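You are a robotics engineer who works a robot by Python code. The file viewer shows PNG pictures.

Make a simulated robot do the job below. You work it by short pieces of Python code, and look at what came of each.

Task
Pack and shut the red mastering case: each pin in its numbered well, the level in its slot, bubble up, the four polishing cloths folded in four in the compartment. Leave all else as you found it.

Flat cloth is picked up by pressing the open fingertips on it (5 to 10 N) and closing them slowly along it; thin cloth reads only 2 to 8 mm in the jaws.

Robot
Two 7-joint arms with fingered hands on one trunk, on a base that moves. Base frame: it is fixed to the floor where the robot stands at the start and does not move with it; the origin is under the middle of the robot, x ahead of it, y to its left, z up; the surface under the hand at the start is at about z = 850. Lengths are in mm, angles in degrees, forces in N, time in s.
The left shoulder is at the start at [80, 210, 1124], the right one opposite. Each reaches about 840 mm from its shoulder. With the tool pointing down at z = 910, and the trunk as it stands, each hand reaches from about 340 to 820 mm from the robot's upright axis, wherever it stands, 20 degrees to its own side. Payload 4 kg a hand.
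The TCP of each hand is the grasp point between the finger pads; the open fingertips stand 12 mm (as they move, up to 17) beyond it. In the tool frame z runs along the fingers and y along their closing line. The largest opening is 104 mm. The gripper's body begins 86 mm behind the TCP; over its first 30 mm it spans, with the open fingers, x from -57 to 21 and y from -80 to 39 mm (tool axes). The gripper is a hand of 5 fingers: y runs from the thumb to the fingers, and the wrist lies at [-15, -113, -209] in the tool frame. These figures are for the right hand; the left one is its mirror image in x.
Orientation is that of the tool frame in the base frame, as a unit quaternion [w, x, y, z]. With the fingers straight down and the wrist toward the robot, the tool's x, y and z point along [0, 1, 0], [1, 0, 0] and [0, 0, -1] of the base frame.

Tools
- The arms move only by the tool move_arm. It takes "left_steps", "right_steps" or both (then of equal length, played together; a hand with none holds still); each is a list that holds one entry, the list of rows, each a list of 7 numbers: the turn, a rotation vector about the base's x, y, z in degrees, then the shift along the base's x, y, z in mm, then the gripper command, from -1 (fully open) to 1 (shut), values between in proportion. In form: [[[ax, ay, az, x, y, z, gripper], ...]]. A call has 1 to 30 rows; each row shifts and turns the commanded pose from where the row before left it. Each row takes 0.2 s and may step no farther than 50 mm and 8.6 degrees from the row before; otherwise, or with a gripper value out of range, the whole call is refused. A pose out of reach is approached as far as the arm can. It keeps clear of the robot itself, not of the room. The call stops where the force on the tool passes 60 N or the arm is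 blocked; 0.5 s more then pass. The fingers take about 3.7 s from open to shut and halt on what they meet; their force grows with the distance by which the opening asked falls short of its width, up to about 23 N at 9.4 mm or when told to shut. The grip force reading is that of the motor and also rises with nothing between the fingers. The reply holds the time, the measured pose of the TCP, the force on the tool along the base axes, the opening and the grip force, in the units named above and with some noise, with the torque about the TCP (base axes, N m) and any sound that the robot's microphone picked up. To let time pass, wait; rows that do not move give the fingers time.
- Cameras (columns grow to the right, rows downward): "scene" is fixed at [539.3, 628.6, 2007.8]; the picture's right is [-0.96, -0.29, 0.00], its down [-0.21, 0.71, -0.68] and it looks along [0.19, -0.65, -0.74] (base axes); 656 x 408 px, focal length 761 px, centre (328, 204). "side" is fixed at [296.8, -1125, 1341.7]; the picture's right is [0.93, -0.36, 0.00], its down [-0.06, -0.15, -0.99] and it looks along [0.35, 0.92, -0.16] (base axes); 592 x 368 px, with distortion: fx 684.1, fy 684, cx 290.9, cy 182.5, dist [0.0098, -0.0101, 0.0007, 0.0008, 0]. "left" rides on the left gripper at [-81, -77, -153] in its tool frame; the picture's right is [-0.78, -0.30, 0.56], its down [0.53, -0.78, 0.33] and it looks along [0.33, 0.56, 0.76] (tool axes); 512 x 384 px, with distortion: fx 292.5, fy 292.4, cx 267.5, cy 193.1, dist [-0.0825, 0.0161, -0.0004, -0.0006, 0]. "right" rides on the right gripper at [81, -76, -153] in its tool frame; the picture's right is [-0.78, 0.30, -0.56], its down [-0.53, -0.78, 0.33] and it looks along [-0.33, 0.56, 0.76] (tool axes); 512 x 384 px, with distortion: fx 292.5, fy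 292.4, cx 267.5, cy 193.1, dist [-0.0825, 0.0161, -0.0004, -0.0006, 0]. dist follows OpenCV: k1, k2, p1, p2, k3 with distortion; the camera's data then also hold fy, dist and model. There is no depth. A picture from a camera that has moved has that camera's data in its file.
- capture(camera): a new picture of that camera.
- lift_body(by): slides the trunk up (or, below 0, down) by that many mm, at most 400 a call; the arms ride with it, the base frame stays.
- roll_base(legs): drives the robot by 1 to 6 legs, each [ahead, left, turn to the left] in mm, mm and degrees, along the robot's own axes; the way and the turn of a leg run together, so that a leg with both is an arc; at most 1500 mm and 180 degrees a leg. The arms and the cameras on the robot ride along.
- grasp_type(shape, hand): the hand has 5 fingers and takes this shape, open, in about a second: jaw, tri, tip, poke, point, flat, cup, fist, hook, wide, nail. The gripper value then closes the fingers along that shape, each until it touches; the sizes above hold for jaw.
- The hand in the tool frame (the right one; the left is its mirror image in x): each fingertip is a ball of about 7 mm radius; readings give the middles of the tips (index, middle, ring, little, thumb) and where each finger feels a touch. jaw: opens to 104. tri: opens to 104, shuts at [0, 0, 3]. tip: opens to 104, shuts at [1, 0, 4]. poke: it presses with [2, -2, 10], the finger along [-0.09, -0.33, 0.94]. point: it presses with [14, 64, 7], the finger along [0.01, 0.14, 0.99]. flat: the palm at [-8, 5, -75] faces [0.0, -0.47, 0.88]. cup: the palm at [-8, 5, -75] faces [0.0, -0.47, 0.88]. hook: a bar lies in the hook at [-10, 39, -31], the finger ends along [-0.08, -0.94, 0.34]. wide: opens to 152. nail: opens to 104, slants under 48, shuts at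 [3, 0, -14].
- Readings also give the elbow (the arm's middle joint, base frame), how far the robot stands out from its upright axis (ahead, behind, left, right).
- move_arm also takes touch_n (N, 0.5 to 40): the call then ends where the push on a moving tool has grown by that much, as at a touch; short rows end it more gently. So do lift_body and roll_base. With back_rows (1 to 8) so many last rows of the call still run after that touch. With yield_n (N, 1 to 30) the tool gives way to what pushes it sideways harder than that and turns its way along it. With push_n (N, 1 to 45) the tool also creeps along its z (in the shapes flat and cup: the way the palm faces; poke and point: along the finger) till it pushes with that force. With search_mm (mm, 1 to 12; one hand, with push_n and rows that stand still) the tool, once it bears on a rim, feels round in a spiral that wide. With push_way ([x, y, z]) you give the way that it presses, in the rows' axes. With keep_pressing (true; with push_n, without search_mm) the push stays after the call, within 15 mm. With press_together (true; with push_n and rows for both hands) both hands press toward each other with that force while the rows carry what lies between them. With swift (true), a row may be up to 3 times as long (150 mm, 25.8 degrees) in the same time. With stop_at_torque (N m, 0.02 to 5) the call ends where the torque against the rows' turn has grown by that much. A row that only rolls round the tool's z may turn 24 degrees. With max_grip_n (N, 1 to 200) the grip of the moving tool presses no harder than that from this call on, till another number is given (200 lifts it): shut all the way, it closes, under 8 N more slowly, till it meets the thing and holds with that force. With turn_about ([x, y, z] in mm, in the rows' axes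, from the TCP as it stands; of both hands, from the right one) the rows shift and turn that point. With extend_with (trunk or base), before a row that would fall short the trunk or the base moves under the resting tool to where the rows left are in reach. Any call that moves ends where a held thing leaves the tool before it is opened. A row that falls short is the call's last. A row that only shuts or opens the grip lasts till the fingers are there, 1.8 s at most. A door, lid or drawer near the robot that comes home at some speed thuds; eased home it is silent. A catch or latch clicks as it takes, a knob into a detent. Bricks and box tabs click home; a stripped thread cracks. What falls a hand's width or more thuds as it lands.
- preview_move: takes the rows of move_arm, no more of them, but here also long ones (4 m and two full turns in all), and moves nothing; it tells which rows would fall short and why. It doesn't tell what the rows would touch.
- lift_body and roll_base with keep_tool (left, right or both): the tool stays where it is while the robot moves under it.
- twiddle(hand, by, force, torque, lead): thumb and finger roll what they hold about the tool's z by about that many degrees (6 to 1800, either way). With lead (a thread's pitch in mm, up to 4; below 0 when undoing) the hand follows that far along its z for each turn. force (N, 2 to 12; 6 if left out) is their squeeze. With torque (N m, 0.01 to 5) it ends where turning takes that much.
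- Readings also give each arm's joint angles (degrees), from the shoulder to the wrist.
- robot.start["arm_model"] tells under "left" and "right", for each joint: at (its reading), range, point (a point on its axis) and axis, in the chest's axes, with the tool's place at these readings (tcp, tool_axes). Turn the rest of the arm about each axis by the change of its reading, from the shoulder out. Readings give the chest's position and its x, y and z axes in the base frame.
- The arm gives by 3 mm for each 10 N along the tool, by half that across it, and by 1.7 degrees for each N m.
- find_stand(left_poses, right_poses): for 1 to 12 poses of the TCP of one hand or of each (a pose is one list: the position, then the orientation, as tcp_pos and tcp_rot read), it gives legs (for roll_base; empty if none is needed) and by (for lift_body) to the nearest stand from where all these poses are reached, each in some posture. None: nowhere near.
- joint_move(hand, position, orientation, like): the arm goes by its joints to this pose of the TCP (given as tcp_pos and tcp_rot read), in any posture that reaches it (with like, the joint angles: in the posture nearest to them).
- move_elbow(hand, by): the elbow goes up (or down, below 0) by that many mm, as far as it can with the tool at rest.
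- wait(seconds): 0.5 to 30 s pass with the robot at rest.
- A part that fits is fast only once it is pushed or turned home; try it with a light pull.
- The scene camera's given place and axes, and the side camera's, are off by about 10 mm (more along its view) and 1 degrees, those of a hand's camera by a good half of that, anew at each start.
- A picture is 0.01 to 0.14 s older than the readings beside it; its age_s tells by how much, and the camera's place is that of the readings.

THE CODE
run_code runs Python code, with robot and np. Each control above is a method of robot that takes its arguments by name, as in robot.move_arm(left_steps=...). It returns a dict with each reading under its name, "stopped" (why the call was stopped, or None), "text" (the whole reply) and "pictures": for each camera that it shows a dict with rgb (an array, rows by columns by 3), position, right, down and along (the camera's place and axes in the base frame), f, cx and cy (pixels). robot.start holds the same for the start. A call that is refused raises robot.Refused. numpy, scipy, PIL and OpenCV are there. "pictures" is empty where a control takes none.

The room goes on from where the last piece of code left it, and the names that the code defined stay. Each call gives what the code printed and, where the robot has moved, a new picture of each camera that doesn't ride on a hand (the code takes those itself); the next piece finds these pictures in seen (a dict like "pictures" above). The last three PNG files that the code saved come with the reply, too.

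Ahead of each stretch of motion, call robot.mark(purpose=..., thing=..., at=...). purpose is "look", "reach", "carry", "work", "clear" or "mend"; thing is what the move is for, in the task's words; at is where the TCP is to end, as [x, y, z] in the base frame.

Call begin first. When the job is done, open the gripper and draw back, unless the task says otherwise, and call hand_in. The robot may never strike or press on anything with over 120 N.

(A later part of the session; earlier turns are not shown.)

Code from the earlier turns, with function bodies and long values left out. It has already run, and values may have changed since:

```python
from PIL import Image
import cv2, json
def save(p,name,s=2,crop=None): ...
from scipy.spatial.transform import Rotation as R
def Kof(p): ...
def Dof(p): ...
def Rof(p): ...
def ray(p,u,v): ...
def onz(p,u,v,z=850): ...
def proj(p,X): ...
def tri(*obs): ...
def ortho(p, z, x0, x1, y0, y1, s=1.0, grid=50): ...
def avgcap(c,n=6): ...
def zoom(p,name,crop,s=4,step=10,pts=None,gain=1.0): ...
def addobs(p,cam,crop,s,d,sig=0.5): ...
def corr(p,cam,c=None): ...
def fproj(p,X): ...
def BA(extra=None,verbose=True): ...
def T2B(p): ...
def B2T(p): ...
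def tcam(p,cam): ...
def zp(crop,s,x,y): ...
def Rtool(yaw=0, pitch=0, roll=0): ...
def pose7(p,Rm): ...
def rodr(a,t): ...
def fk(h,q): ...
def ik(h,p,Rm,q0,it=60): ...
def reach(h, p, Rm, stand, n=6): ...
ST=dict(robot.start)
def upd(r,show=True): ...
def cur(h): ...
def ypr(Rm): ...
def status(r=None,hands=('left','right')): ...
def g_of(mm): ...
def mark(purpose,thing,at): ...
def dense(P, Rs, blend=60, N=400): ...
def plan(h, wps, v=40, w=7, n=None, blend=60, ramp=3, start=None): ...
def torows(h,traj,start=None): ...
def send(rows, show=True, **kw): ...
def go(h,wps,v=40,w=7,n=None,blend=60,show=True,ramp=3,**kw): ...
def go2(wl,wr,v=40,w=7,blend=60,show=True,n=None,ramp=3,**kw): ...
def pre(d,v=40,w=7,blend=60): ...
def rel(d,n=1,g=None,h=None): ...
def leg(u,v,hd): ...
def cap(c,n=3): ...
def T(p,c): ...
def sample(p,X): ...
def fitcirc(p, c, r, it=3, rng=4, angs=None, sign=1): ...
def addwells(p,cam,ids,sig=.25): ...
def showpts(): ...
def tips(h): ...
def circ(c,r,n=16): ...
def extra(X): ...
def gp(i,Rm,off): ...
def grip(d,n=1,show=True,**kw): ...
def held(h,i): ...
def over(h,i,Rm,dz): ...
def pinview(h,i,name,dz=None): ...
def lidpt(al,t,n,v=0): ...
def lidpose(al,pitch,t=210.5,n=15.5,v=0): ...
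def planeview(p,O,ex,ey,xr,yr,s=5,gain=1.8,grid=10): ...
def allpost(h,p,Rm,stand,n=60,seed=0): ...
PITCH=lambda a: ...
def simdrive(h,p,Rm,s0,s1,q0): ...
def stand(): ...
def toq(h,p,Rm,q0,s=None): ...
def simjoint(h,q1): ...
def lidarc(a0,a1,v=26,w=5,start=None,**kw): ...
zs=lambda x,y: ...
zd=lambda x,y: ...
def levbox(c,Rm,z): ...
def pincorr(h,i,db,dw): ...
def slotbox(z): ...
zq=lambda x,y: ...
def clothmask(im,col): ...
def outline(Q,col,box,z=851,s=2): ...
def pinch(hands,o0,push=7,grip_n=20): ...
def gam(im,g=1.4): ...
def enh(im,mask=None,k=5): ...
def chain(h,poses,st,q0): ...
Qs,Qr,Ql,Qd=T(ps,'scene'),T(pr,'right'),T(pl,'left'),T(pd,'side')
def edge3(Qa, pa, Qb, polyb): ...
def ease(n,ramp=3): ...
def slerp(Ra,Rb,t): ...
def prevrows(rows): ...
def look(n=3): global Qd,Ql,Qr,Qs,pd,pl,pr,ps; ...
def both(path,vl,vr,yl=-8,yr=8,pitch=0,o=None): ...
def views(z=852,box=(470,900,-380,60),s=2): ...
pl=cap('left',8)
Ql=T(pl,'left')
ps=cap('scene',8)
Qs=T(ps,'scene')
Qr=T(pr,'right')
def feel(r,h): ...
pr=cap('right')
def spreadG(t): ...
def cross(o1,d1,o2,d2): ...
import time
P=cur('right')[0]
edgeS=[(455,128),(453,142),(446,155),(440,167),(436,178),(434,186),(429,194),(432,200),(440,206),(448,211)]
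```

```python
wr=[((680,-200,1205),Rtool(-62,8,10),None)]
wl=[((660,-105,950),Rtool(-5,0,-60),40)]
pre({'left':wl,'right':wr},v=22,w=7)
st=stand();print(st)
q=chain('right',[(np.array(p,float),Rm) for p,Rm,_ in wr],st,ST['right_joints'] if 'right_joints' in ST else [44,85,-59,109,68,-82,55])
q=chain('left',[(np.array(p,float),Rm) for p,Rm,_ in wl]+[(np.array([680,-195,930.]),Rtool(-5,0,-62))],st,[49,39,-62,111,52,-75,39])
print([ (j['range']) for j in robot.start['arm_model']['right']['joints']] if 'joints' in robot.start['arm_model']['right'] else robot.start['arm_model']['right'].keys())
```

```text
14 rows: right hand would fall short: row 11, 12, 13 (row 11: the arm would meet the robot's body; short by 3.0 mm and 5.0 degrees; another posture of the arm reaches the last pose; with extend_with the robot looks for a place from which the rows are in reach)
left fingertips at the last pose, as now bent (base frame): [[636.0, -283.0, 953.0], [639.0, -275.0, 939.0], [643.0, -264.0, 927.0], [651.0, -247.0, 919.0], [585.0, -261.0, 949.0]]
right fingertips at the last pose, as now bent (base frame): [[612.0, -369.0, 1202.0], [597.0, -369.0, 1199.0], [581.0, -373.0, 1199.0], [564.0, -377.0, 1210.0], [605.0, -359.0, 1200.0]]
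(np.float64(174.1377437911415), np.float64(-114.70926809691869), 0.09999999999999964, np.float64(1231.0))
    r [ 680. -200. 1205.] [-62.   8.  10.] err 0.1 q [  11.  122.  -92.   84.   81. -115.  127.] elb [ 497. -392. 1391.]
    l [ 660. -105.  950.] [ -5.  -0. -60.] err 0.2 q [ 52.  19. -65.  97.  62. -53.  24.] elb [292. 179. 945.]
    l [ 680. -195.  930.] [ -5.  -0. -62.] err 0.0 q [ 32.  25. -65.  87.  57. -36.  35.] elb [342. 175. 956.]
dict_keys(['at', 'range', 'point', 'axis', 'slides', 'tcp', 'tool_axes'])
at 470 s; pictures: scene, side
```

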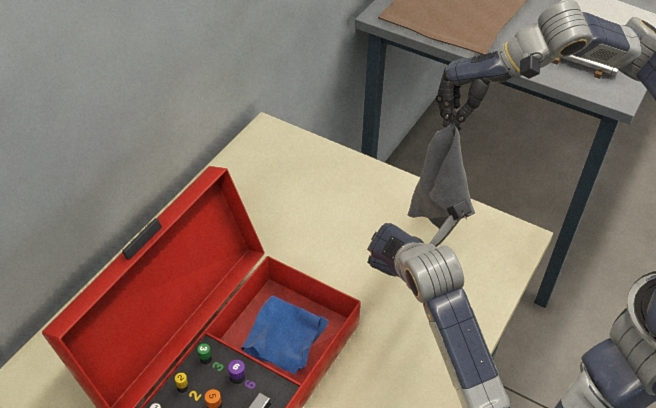

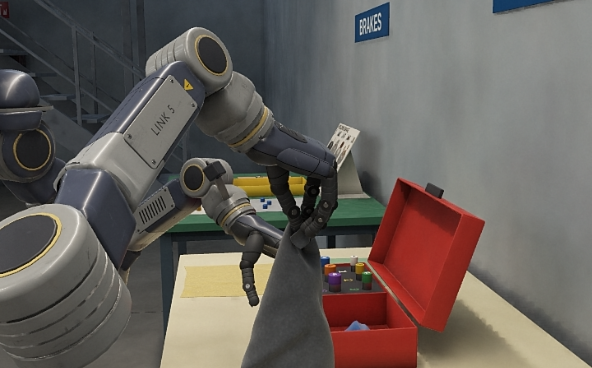

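```python
print(robot.start['arm_model']['right']['range'])
for dz in (0,60):
    st=list(stand());st[3]+=dz
    print('chest',st[3])
    for Rm in (Rtool(-35,8,15),Rtool(-35,15,35),Rtool(-45,10,35),Rtool(-55,5,35)):
        chain('right',[(np.array([680,-190,1205.]),Rm)],st,[44,85,-59,109,68,-82,55])
    for Rm in (Rtool(15,0,-60),Rtool(25,0,-60)):
        chain('left',[(np.array([680,-185,932.]),Rm)],st,[49,39,-62,111,52,-75,39])
```

```text
[[-107.0, 107.0], [-66.0, 124.0], [-147.0, 147.0], [2.0, 147.0], [-164.0, 164.0], [-115.0, 115.0], [-172.0, 172.0]]
chest 1231.0
    r [ 680. -190. 1205.] [-35.   8.  15.] err 0.0 q [  22.  103.  -67.  101.   57. -113.  104.] elb [ 517. -451. 1290.]
    r [ 680. -190. 1205.] [-35.  15.  35.] err 0.1 q [  31.   91.  -65.  118.   39. -103.  112.] elb [ 500. -492. 1228.]
    r [ 680. -190. 1205.] [-45.  10.  35.] err 0.0 q [  25.   94.  -65.  113.   42. -112.  121.] elb [ 516. -466. 1244.]
    r [ 680. -190. 1205.] [-55.   5.  35.] err 0.0 q [  22.  102.  -70.  108.   52. -115.  135.] elb [ 517. -453. 1287.]
    l [ 680. -185.  932.] [ 15.  -0. -60.] err 0.0 q [ 30.  13. -65.  98.   8. -37.  74.] elb [292. 141. 937.]
    l [ 680. -185.  932.] [ 25.  -0. -60.] err 0.1 q [ 25.  10. -65.  99. -16. -41.  98.] elb [285. 132. 935.]
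chest 1291.0
    r [ 680. -190. 1205.] [-35.   8.  15.] err 0.0 q [  23.   94.  -72.  106.   49. -111.  108.] elb [ 521. -456. 1307.]
    r [ 680. -190. 1205.] [-35.  15.  35.] err 0.2 q [  32.   80.  -74.  122.   27. -101.  113.] elb [ 491. -496. 1235.]
    r [ 680. -190. 1205.] [-45.  10.  35.] err 0.0 q [  26.   83.  -73.  117.   31. -110.  123.] elb [ 511. -469. 1252.]
    r [ 680. -190. 1205.] [-55.   5.  35.] err 0.0 q [  22.   90.  -75.  112.   41. -115.  137.] elb [ 522. -453. 1288.]
    l [ 680. -185.  932.] [ 15.  -0. -60.] err 0.3 q [ 35.   9. -68.  89.  10. -25.  69.] elb [272. 134. 994.]
    l [ 680. -185.  932.] [ 25.  -0. -60.] err 0.3 q [ 33.   7. -72.  90. -22. -30. 103.] elb [267. 129. 993.]
at 470 s; pictures: none, as the robot has not moved
```

```python
wr=[((690,-195,1203),Rtool(-25,14,20),None)]
wl=[((660,-105,955),Rtool(8,0,-58),40)]
pre({'left':wl,'right':wr},v=18,w=5)
mark('mend','grey polishing cloth',(660,-105,955))
r=go2(wl,wr,v=18,w=5)
time.sleep(2.5)
look(5)
Image.fromarray(gam(pr['rgb'])).resize((1024,768),Image.BICUBIC).save('a.png')
Image.fromarray(gam(pl['rgb'])).resize((1024,768),Image.BICUBIC).save('b.png')
zoom(ps,'c.png',(395,85,505,240),6,gain=1.6)
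```

```text
10 rows: every row is in reach
left fingertips at the last pose, as now bent (base frame): [[638.0, -278.0, 958.0], [639.0, -269.0, 944.0], [642.0, -257.0, 933.0], [645.0, -239.0, 925.0], [584.0, -267.0, 954.0]]
right fingertips at the last pose, as now bent (base frame): [[625.0, -363.0, 1201.0], [614.0, -372.0, 1196.0], [604.0, -385.0, 1193.0], [592.0, -399.0, 1201.0], [613.0, -358.0, 1197.0]]
  > left joints allow a turn about the tool's z of: [190.0, -140.0]
  > right joints allow a turn about the tool's z of: [40.0, -200.0]
t 472.7 base [ 172.4 -112.8] 0.1 chest z 1231.0
  l [ 660.1 -104.9  956. ] [  8.   -0.2 -57.8] F [0.8 0.1 0. ] gap 40.0 gf 0.1 elb [255. 135. 933.] q [56, 8, -68, 108, 38, -52, 38]
  r [ 689.7 -195.  1203.3] [-24.9  14.4  19.7] F [ 0.7  0.3 -1. ] gap 0.0 gf 15.3 elb [ 502. -487. 1259.] q [29, 97, -64, 110, 49, -102, 96]
at 473 s; pictures: scene, side, a.png, b.png, c.png
```

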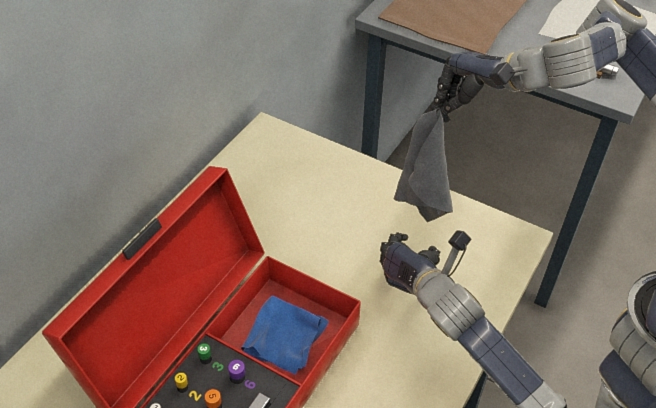

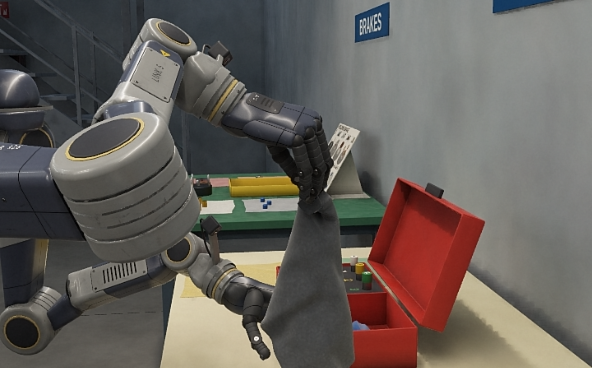

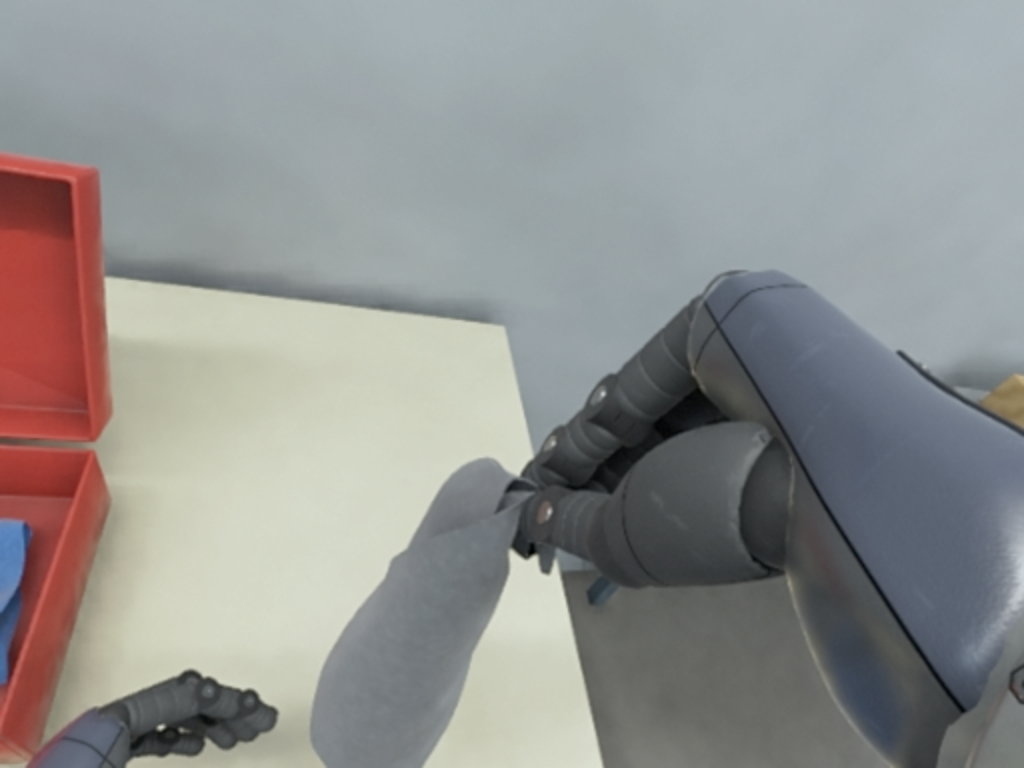

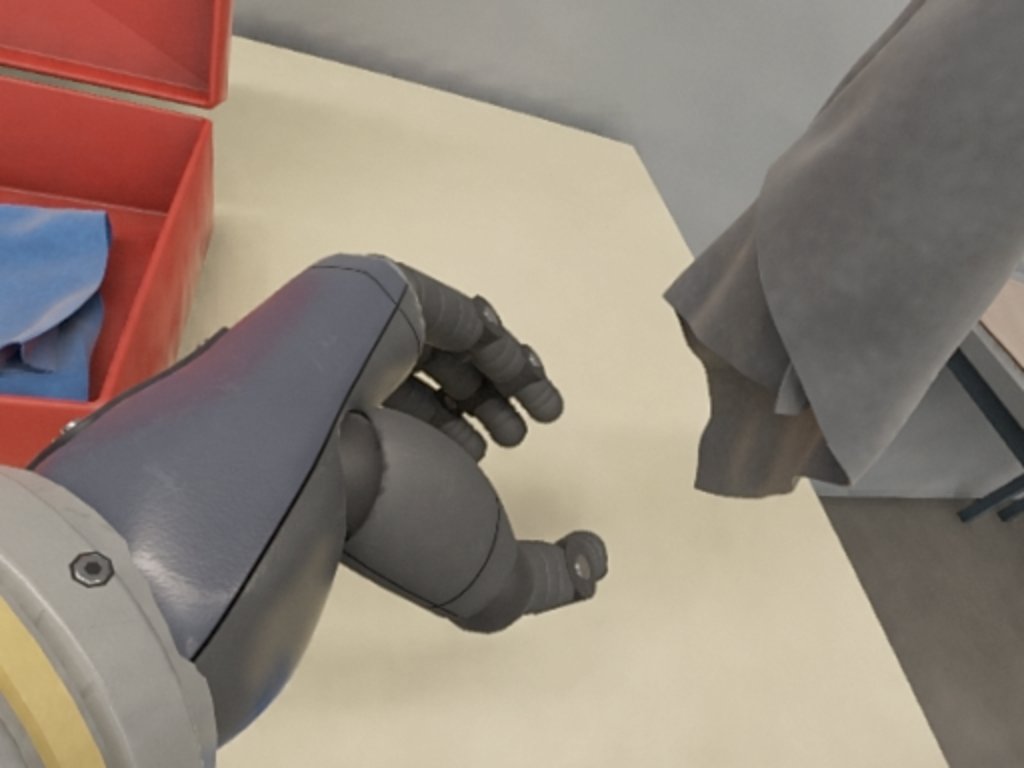

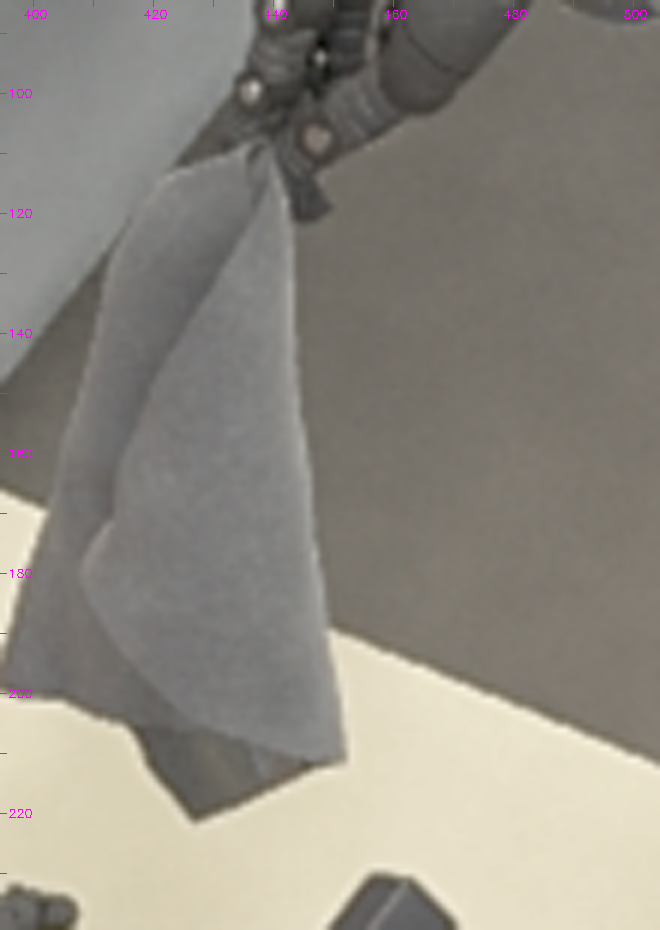

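```python
zoom(pl,'a.png',(320,130,440,260),8,gain=2.0)
X,e=tri((Ql,348,243.5),(Qs,427,221.3));print('F3',X,e,np.linalg.norm(X-cur('right')[0]))
for p in [(349.5,228),(352,215),(356,203),(354,187)]:
    b=edge3(Ql,p,Qs,[(427,221.3),(423,216.5),(419,211.5),(416.5,205.5)]);print('far',p,np.round(b[1],1),round(b[0],1),np.round(b[2]))
for p in [(362,247),(378,249),(396,246)]:
    b=edge3(Ql,p,Qs,[(427,221.3),(435,217.5),(441,214.5),(447,211.5)]);print('near',p,np.round(b[1],1),round(b[0],1),np.round(b[2]))
print(tri((Ql,425,242),(Qs,452,211)),tri((Ql,332,148),(Qs,394,200)))
print(Ql['position'],Qs['position'])
```

```text
F3 [ 680.7 -199.5  916.6] [0.5, 0.5] 286.86447789842447
far (349.5, 228) [ 697.8 -208.7  917.2] 0.0 [421. 214.]
far (352, 215) [ 705.1 -207.   928.5] 0.0 [418. 210.]
far (356, 203) [ 708.2 -202.9  942.7] 0.1 [416. 206.]
far (354, 187) [ 696.  -172.6  975.2] 0.0 [417. 206.]
near (362, 247) [ 669.1 -200.9  930.9] 0.1 [434. 218.]
near (378, 249) [ 657.6 -199.5  947.8] 0.0 [440. 215.]
near (396, 246) [ 644.1 -186.6  975.4] 0.0 [445. 212.]
(array([ 624.9, -163.2, 1012.5]), [0.2, 0.2]) (array([ 740.8, -168. ,  973.4]), [1.4, 1.4])
[ 567.   -25.5 1104.1] [ 354.9  743.9 2024.7]
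at 473 s; pictures: a.png
```

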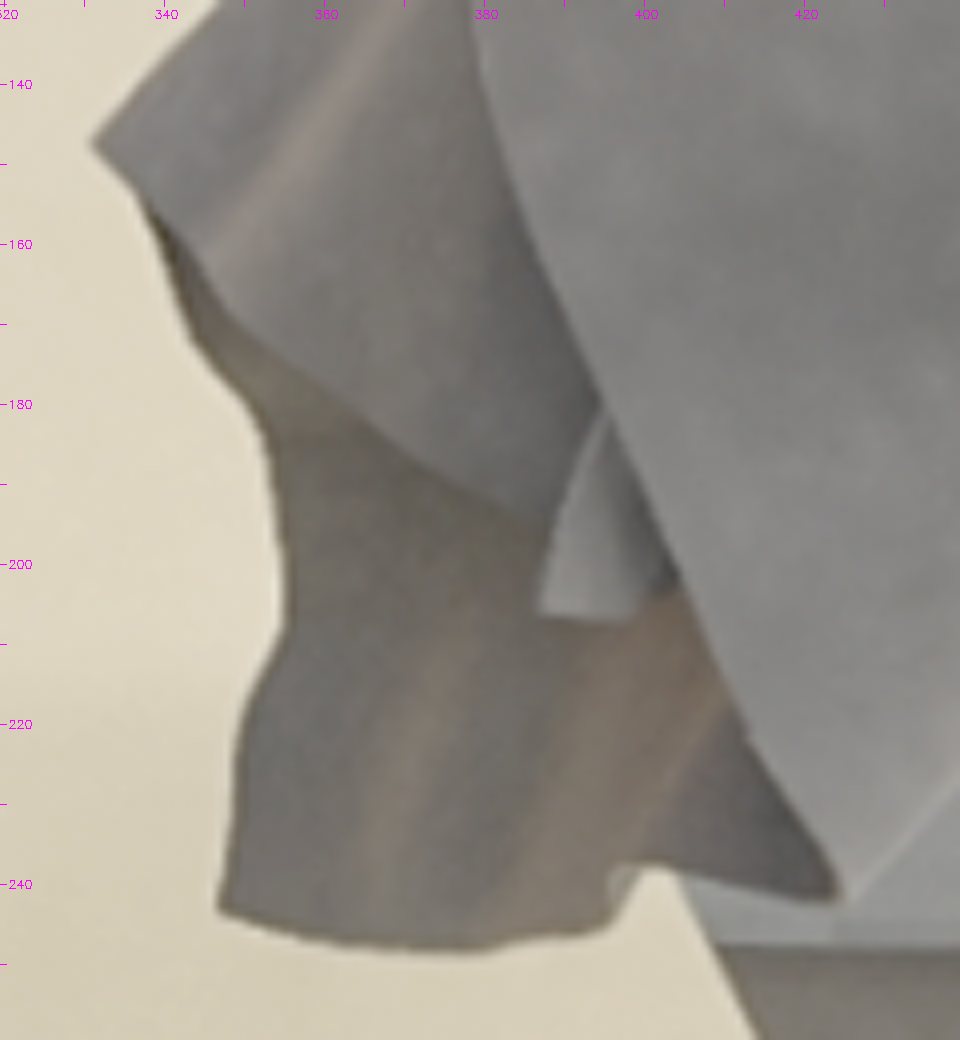

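```python
st=stand()
for Rm in (Rtool(10,0,-88),Rtool(20,0,-88),Rtool(30,0,-88),Rtool(20,15,-88),Rtool(20,-15,-88)):
    chain('left',[(np.array([684,-200,936.]),Rm)],st,[56,8,-68,108,38,-52,38])
wl=[((660,-150,938),Rtool(20,0,-85),50),((684,-200,936),Rtool(20,0,-88),None)]
pre({'left':wl},v=16,w=5)
q,_=toq('left',np.array([684,-200,936.]),Rtool(20,0,-88),np.array([56,8,-68,108,38,-52,38.]),st)
Rz=R.from_euler('z',st[2],degrees=True).as_matrix();print(np.round(fk('left',q)[2]@Rz.T+[st[0],st[1],st[3]]))
```

```text
l [ 684. -200.  936.] [ 10.  -0. -88.] err 0.1 q [ 36.  10. -67.  81. 112. -14. -15.] elb [275. 137. 934.]
    l [ 684. -200.  936.] [ 20.  -0. -88.] err 0.2 q [ 47.  11. -88.  84.  72.   8.  28.] elb [276. 153. 937.]
    l [ 684. -200.  936.] [ 30.  -0. -88.] err 0.1 q [ 65.  -9. -93.  84.  47.   6.  33.] elb [214.  63. 935.]
    l [ 684. -200.  936.] [ 20.  15. -88.] err 0.3 q [-10.   3. -19.  77. 164. -18. -86.] elb [249. 103. 931.]
    l [ 684. -200.  936.] [ 20. -15. -88.] err 0.2 q [ 32.   5. -65.  89.  14. -12.  91.] elb [255. 120. 931.]
13 rows: every row is in reach
left fingertips at the last pose, as now bent (base frame): [[639.0, -368.0, 941.0], [639.0, -367.0, 924.0], [639.0, -363.0, 909.0], [639.0, -350.0, 893.0], [584.0, -372.0, 935.0]]
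[[ 250.   97. 1301.]
 [ 250.   97. 1231.]
 [ 263.  109. 1143.]
 [ 276.  153.  937.]
 [ 349.   87.  947.]
 [ 506.  -42.  929.]
 [ 564.  -80.  927.]]
at 473 s; pictures: scene, side
```

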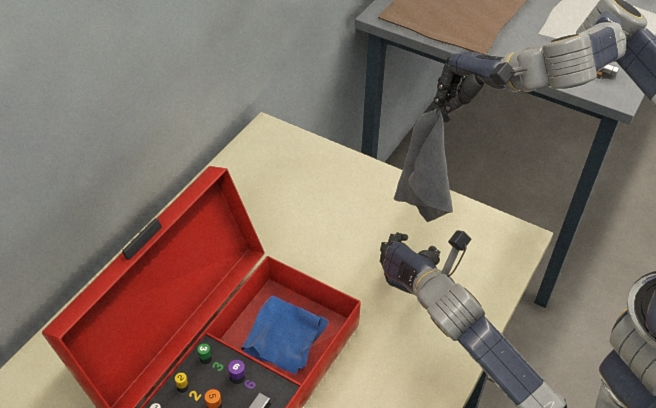

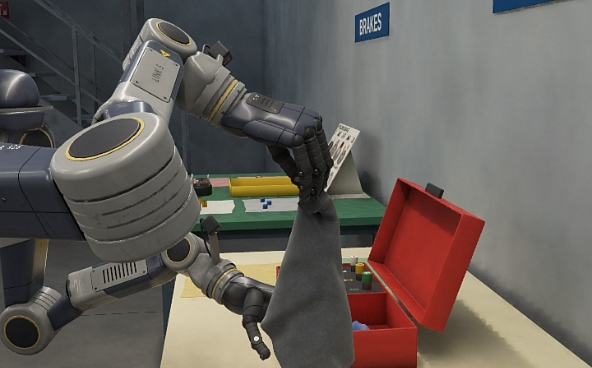

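```python
wl=[((655,-160,942),Rtool(18,0,-76),44),((670,-206,936),Rtool(22,0,-80),None)]
pre({'left':wl},v=16,w=4)
mark('mend','grey polishing cloth',(684,-203,936))
r=go('left',wl,v=16,w=4,touch_n=None) if False else go('left',wl,v=16,w=4)
look(4)
zoom(pl,'a.png',(190,110,390,330),5,gain=1.8)
print(np.round(tips('left'),1),np.round(proj(Ql,np.array([[681,-200,917.]]))))
```

```text
12 rows: every row is in reach
left fingertips at the last pose, as now bent (base frame): [[624.0, -370.0, 941.0], [623.0, -367.0, 924.0], [623.0, -360.0, 909.0], [623.0, -346.0, 895.0], [569.0, -375.0, 935.0]]
  > left joints allow a turn about the tool's z of: [0.0, -80.0]
t 475.7 base [ 172.4 -112.8] 0.1 chest z 1231.4
  l [ 670.1 -206.4  935.6] [ 21.8   0.2 -79.8] F [ 1.7 -0.7 -0.4] gap 43.7 gf 0.0 elb [196.  27. 944.] q [64, -16, -81, 92, 47, -16, 20]
  r [ 689.8 -195.6 1203.1] [-24.9  14.4  19.7] F [ 0.7  0.2 -0.2] gap 0.0 gf 15.4 elb [ 502. -487. 1258.] q [29, 97, -64, 110, 49, -102, 96]
[[ 699.7 -199.4  941.1]
 [ 697.5 -197.5  924.1]
 [ 695.9 -190.6  909.6]
 [ 691.5 -177.2  896.1]
 [ 643.2 -220.2  934.6]] [[248. 236.]]
at 476 s; pictures: scene, side, a.png
```

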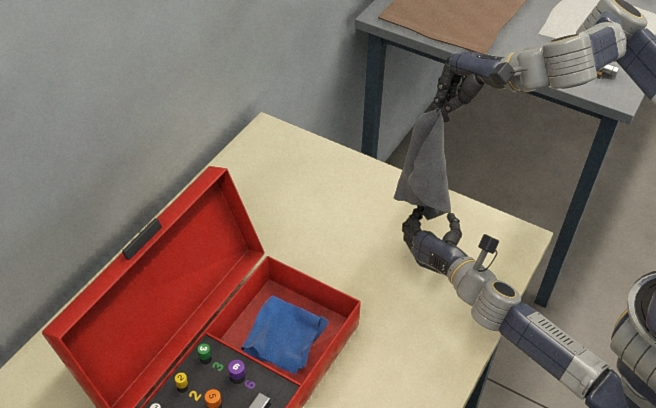

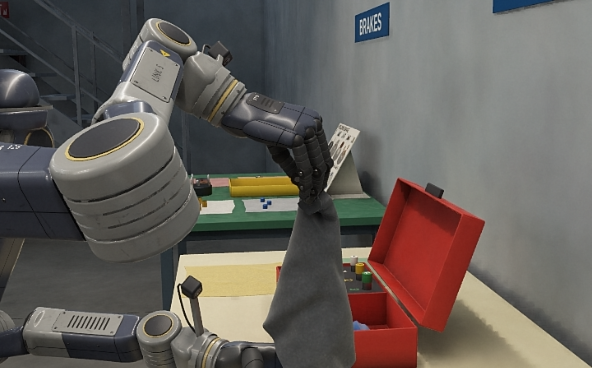

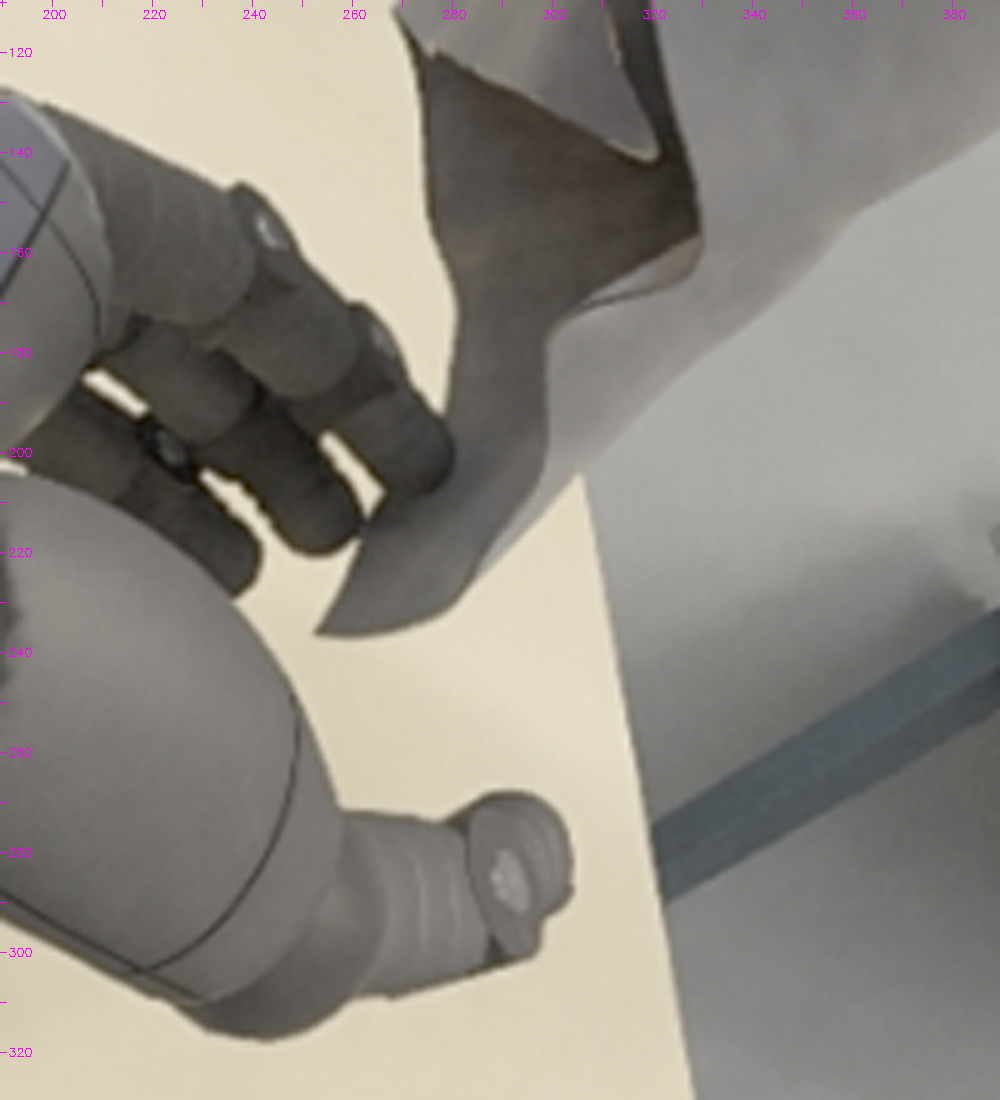

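```python
r=send({'left':rel((13,4,0),2,g_of(30),'left')+[[0]*6+[1.]]},max_grip_n=15)
feel(r,'left')
look(4)
zoom(pl,'a.png',(190,110,390,330),5,gain=1.8)
```

```text
> left joints allow a turn about the tool's z of: [0.0, -80.0]
t 478.6 base [ 172.4 -112.8] 0.1 chest z 1231.3
  l [ 682.7 -201.8  935. ] [ 21.8   0.1 -79.8] F [ 2.1 -0.1 -0.2] gap 0.0 gf 14.8 elb [208.  29. 941.] q [72, -15, -88, 90, 48, -16, 20]
  r [ 689.7 -195.7 1203.1] [-24.9  14.4  19.7] F [ 0.5  0.2 -0.4] gap 0.0 gf 14.9 elb [ 502. -487. 1258.] q [29, 97, -64, 110, 49, -102, 96]
  tips [[-7.6, 2.2, 3.8], [10.9, 0.9, 4.1], [27.2, 0.2, 0.7], [43.1, 2.4, -12.3], [0.1, -5.7, 3.2]] touch None torque(tool) [ 0.2 -0.2  0.5] mean F None
at 479 s; pictures: scene, side, a.png
```

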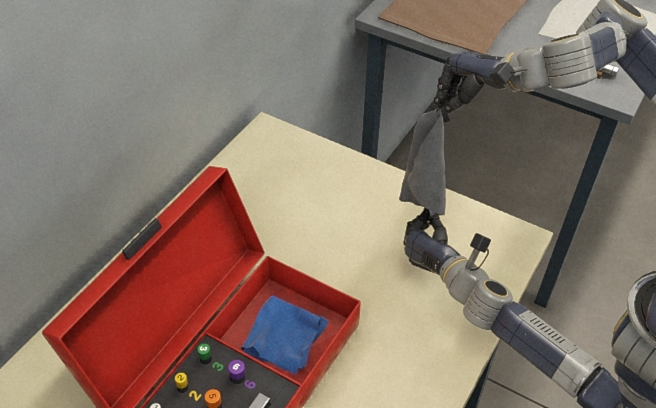

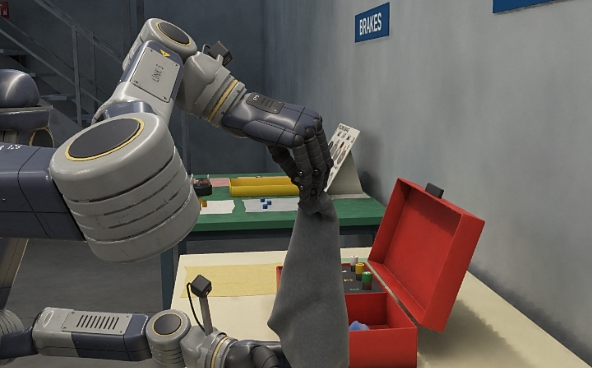

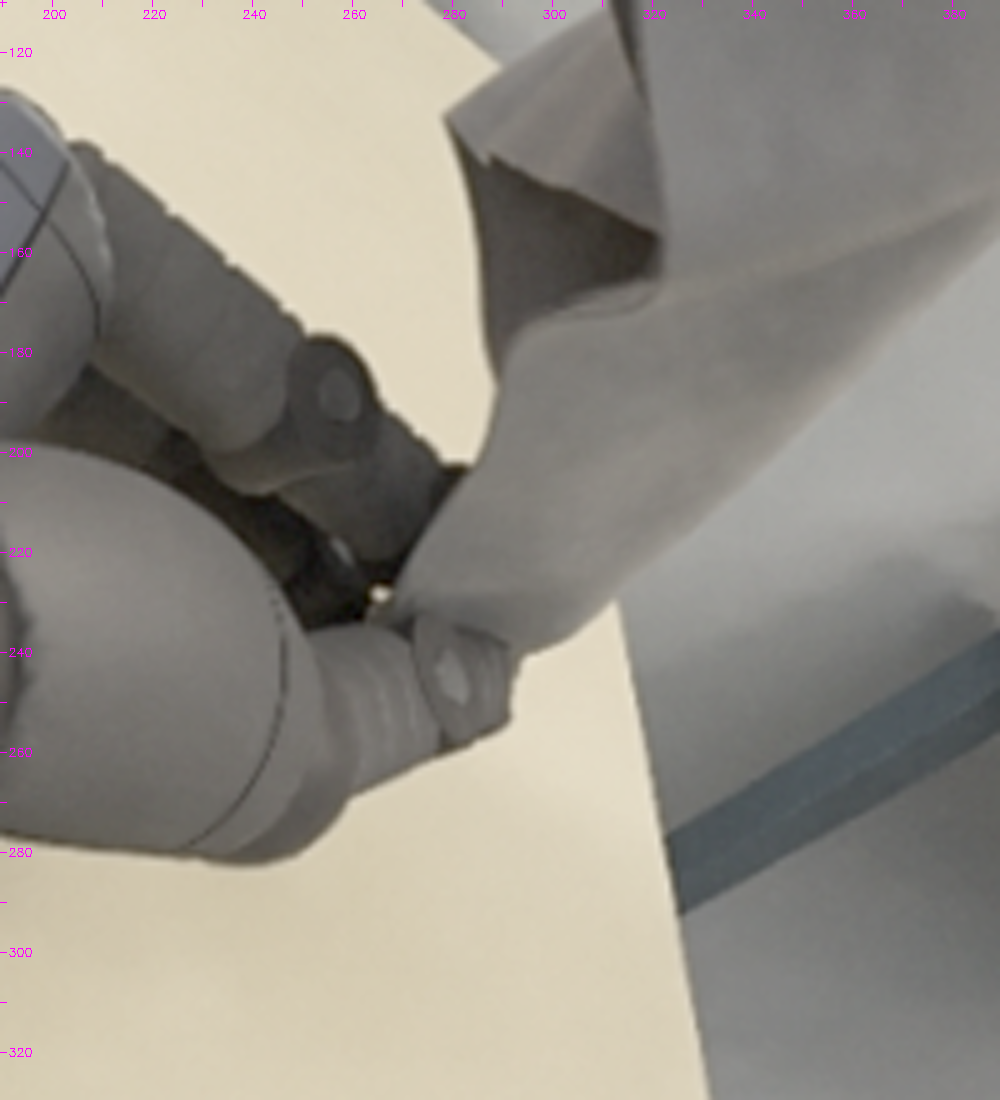

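```python
wl=[((682,-135,1000),Rtool(5,3,-58),None),((680,-90,1165),Rtool(-8,10,-18),None)]
wr=[((682,-280,1160),Rtool(-8,8,22),None),((675,-305,1070),Rtool(8,0,25),None)]
n=16
a=plan('left',wl,n=n);b=plan('right',wr,n=n);print([round(np.linalg.norm(x[0]-y[0])) for x,y in zip(a,b)])
print(robot.preview_move(left_steps=[torows('left',a)],right_steps=[torows('right',b)])['text'])
```

```text
[264, 255, 241, 227, 215, 203, 193, 187, 182, 180, 182, 191, 204, 219, 230, 235]
left hand would fall short: row 7, 8, 9, 10, 11, 12, 13, 14, 15, 16 (row 7: joint 1 at its end (1 is at the shoulder); short by 10.0 mm and 2.0 degrees; another posture of the arm reaches the last pose; with extend_with the robot looks for a place from which the rows are in reach)
left fingertips at the last pose, as now bent (base frame): [[634.0, -269.0, 1165.0], [640.0, -251.0, 1158.0], [647.0, -236.0, 1157.0], [655.0, -218.0, 1164.0], [631.0, -258.0, 1162.0]]
right fingertips at the last pose, as now bent (base frame): [[581.0, -461.0, 1068.0], [575.0, -474.0, 1061.0], [574.0, -490.0, 1057.0], [574.0, -509.0, 1063.0], [569.0, -463.0, 1066.0]]
at 480 s; pictures: scene, side
```

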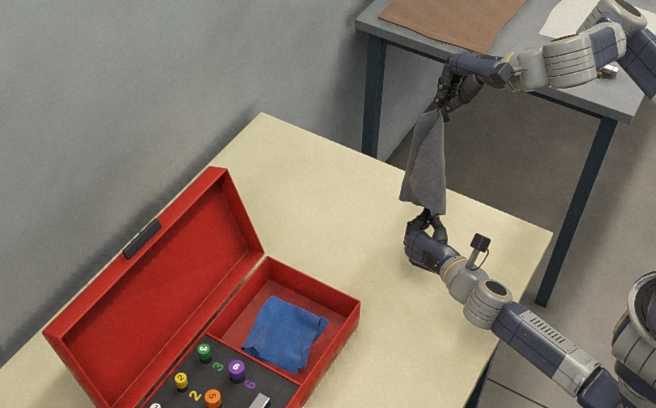

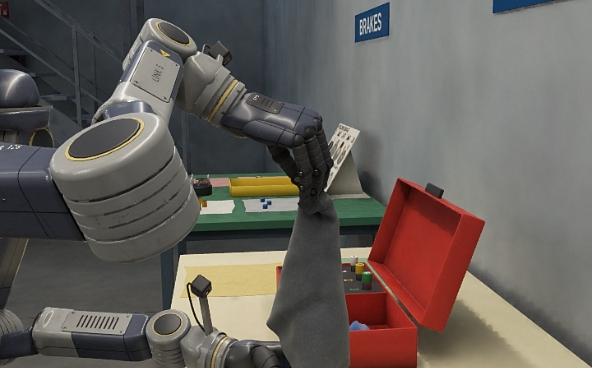

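```python
for y1,r1 in ((0,-72),(-10,-72),(-15,-60)):
    wl=[((684,-185,950),Rtool(y1,0,r1),None),((682,-135,1010),Rtool(-12,3,-50),None),((680,-90,1165),Rtool(-8,10,-18),None)]
    wr=[((688,-215,1195),Rtool(-20,12,21),None),((682,-280,1160),Rtool(-8,8,22),None),((675,-305,1070),Rtool(8,0,25),None)]
    n=20
    a=plan('left',wl,n=n);b=plan('right',wr,n=n);print([round(np.linalg.norm(x[0]-y[0])) for x,y in zip(a,b)])
    print(robot.preview_move(left_steps=[torows('left',a)],right_steps=[torows('right',b)])['text'].split('\n')[0])
```

```text
[267, 264, 258, 250, 243, 235, 228, 220, 211, 202, 194, 186, 182, 180, 183, 191, 205, 220, 231, 235]
left hand would fall short: row 7, 8, 9, 10, 11, 12 (row 7: joint 1 at its end (1 is at the shoulder); short by 7.0 mm and 3.0 degrees; another posture of the arm reaches the last pose; with extend_with the robot looks for a place from which the rows are in reach)
[267, 264, 259, 252, 246, 240, 234, 227, 217, 207, 198, 189, 183, 180, 182, 190, 204, 219, 230, 235]
left hand would fall short: row 7, 8, 10, 11, 12 (row 7: joint 1 at its end (1 is at the shoulder); short by 6.0 mm and 5.0 degrees; another posture of the arm reaches the last pose; with extend_with the robot looks for a place from which the rows are in reach)
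[267, 265, 260, 253, 248, 243, 238, 232, 225, 213, 200, 189, 183, 180, 182, 190, 204, 219, 230, 235]
left hand would fall short: row 7, 8, 9, 10, 12 (row 7: joint 1 at its end (1 is at the shoulder); short by 4.0 mm and 3.0 degrees; another posture of the arm reaches the last pose; with extend_with the robot looks for a place from which the rows are in reach)
at 480 s; pictures: scene, side
```

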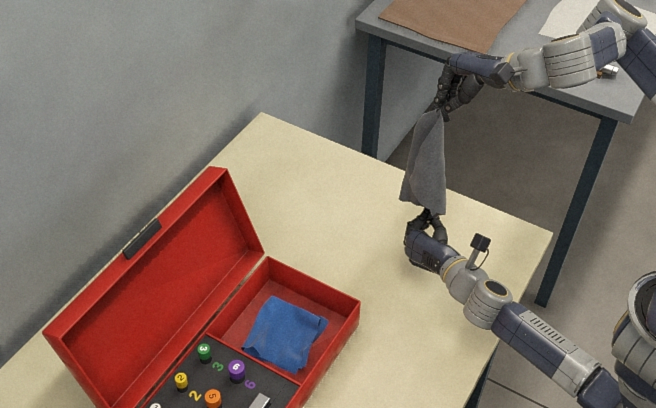

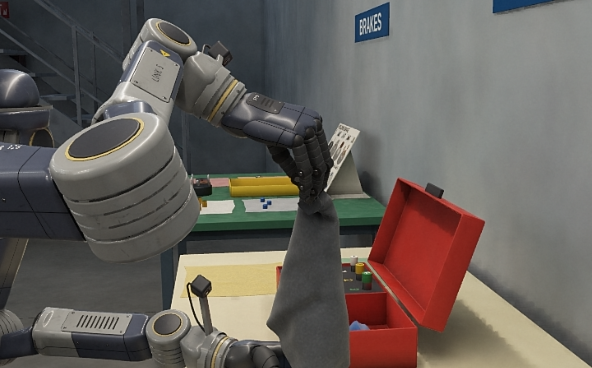

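```python
opts={'back':[((660,-160,942),Rtool(16,0,-76),None),((660,-110,965),Rtool(6,0,-58),None),((680,-90,1165),Rtool(-8,10,-18),None)],
'yawfirst':[((690,-200,942),Rtool(-15,0,-80),None),((690,-150,1000),Rtool(-15,3,-65),None),((680,-90,1165),Rtool(-8,10,-18),None)],
'rise':[((690,-180,1000),Rtool(5,0,-80),None),((690,-130,1080),Rtool(-8,3,-60),None),((680,-90,1165),Rtool(-8,10,-18),None)],
'fwd':[((720,-200,950),Rtool(0,0,-75),None),((720,-150,1020),Rtool(-10,3,-55),None),((680,-90,1165),Rtool(-8,10,-18),None)],
'rollfirst':[((690,-200,950),Rtool(15,0,-50),None),((690,-150,1020),Rtool(0,3,-35),None),((680,-90,1165),Rtool(-8,10,-18),None)]}
for k,wl in opts.items():
    a=plan('left',wl,n=22)
    print(k,robot.preview_move(left_steps=[torows('left',a)])['text'].split('\n')[0])
```

```text
back every row is in reach
yawfirst left hand would fall short: row 6, 7, 8, 9, 10, 11 (row 6: joint 1 at its end (1 is at the shoulder); short by 2.0 mm and 3.0 degrees; another posture of the arm reaches the last pose; with extend_with the robot looks for a place from which the rows are in reach)
rise left hand would fall short: row 6, 7, 8, 9, 10, 11, 13 (row 6: joint 1 at its end (1 is at the shoulder); short by 3.0 mm and 1.0 degrees; another posture of the arm reaches the last pose; with extend_with the robot looks for a place from which the rows are in reach)
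fwd left hand would fall short: row 6, 7, 8, 9, 10, 11, 12 (row 6: joint 1 at its end (1 is at the shoulder); short by 6.0 mm and 3.0 degrees; another posture of the arm reaches the last pose; with extend_with the robot looks for a place from which the rows are in reach)
rollfirst left hand would fall short: row 14, 15, 16, 17, 18, 19, 20, 21 (row 14: joint 1, 2 at its end (1 is at the shoulder); short by 7.0 mm and 1.0 degrees; another posture of the arm reaches the last pose; with extend_with the robot looks for a place from which the rows are in reach)
at 480 s; pictures: scene, side
```

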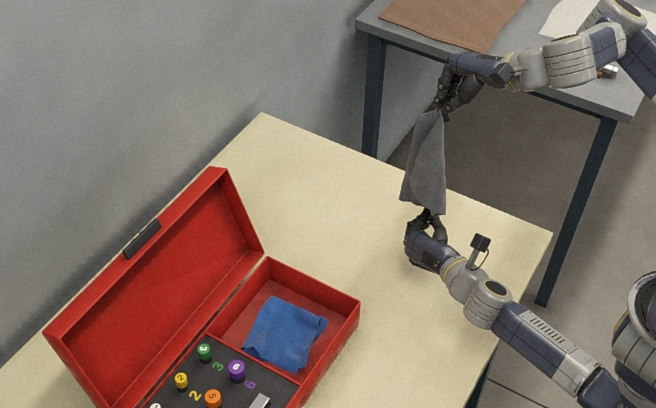

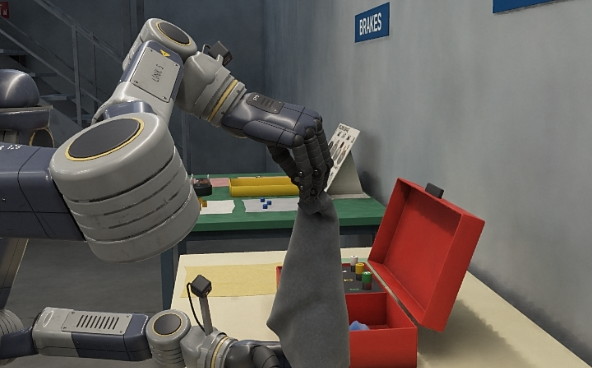

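```python
wl=opts['back']
wr=[((680,-205,1165),Rtool(-15,11,21),None),((678,-250,1140),Rtool(-4,6,22),None),((675,-305,1075),Rtool(8,0,25),None)]
n=19
a=plan('left',wl,n=n);b=plan('right',wr,n=n);print([round(np.linalg.norm(x[0]-y[0])) for x,y in zip(a,b)])
t=robot.preview_move(left_steps=[torows('left',a)],right_steps=[torows('right',b)])['text'].split('\n')[0];print(t)
if 'every row' in t and max(np.linalg.norm(x[0]-y[0]) for x,y in zip(a,b))<269:
    mark('mend','grey polishing cloth',(680,-90,1165))
    r=send({'left':torows('left',a),'right':torows('right',b)})
    look(4)
    Image.fromarray(gam(pr['rgb'])).resize((1024,768),Image.BICUBIC).save('a.png')
    Image.fromarray(gam(pl['rgb'])).resize((1024,768),Image.BICUBIC).save('b.png')
```

```text
[266, 260, 251, 242, 234, 227, 219, 206, 199, 191, 181, 175, 174, 178, 188, 203, 218, 229, 233]
every row is in reach
  > left joints allow a turn about the tool's z of: [180.0, -100.0]
  > right joints allow a turn about the tool's z of: [170.0, -140.0]
t 483.6 base [ 172.4 -112.8] 0.1 chest z 1231.7
  l [ 680.3  -91.1 1166.2] [ -7.8  10.1 -18.3] F [-0.3 -1.3  0.8] gap 0.0 gf 15.2 elb [ 503.  236. 1145.] q [26, 76, -52, 108, 51, -91, 59]
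  r [ 675.2 -305.  1075.3] [ 7.7  0.2 25.1] F [0.3 2.8 0.5] gap 0.0 gf 15.4 elb [ 361. -580. 1117.] q [63, 69, -66, 104, 76, -74, 34]
at 484 s; pictures: scene, side, a.png, b.png
```

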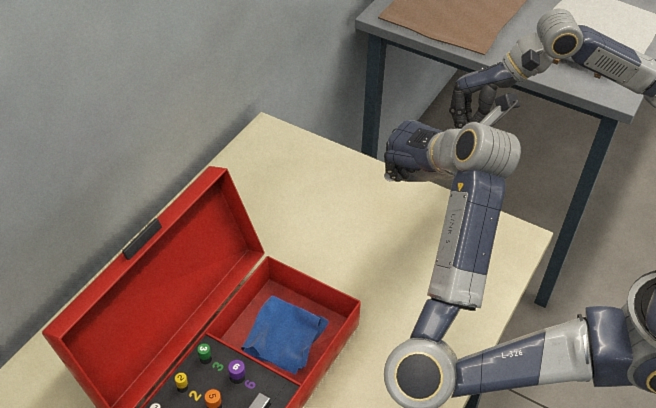

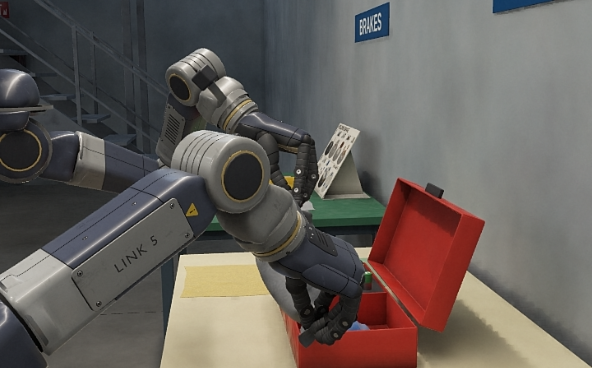

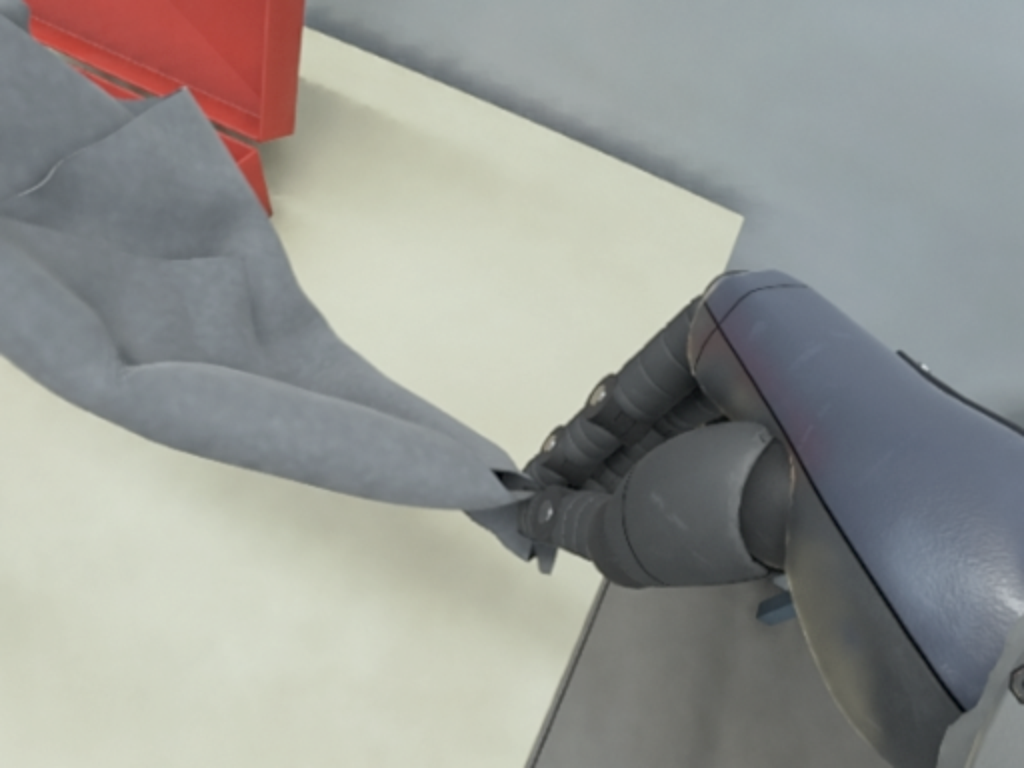

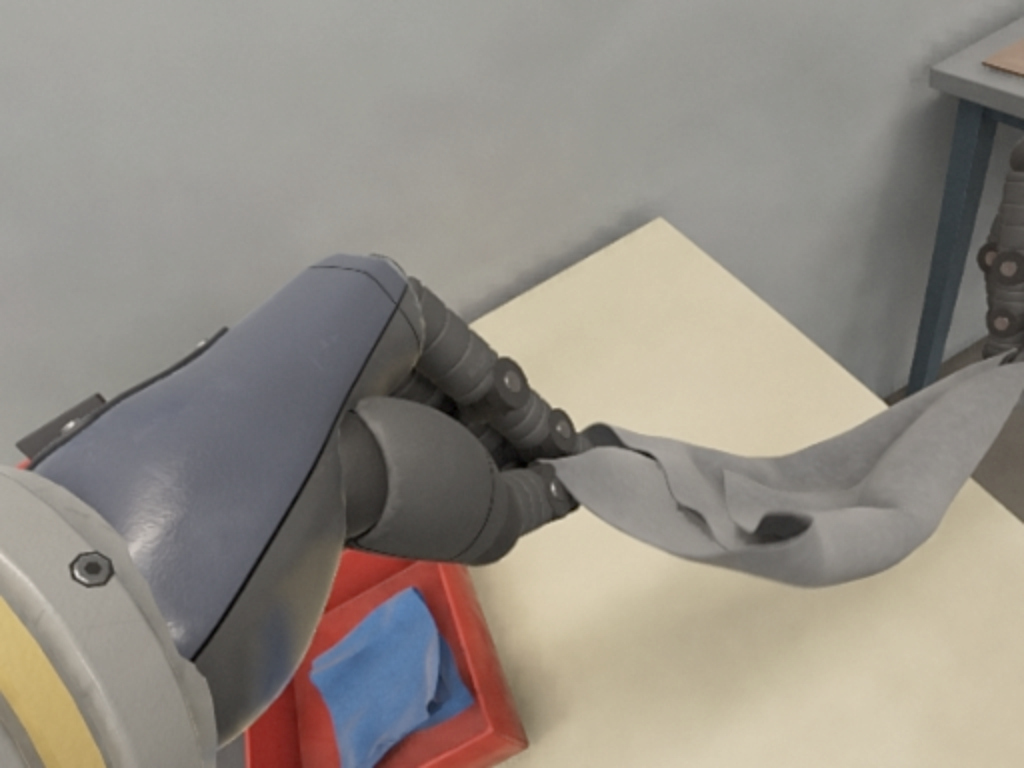

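```python
look(8)
def enh2(p,name,crop,s):
    im=p['rgb'][crop[1]:crop[3],crop[0]:crop[2]].astype(float);g=im.mean(2);lo,hi=np.percentile(g,1),np.percentile(g[g<np.percentile(g,99)],60)+25
    im=np.clip((im-lo)/(hi-lo),0,1)*255;im=np.ascontiguousarray(cv2.resize(im.astype(np.uint8),None,fx=s,fy=s,interpolation=cv2.INTER_CUBIC))
    for u in range(int(np.ceil(crop[0]/20))*20,crop[2],20): cv2.putText(im,str(u),(int((u-crop[0])*s)-10,14),0,.4,(255,0,255),1)
    for v in range(int(np.ceil(crop[1]/20))*20,crop[3],20): cv2.putText(im,str(v),(2,int((v-crop[1])*s)+4),0,.4,(255,0,255),1)
    Image.fromarray(im).save(name)
enh2(pr,'a.png',(0,0,200,260),4)
enh2(pl,'b.png',(265,190,465,305),6)
```

```text
at 484 s; pictures: a.png, b.png
```

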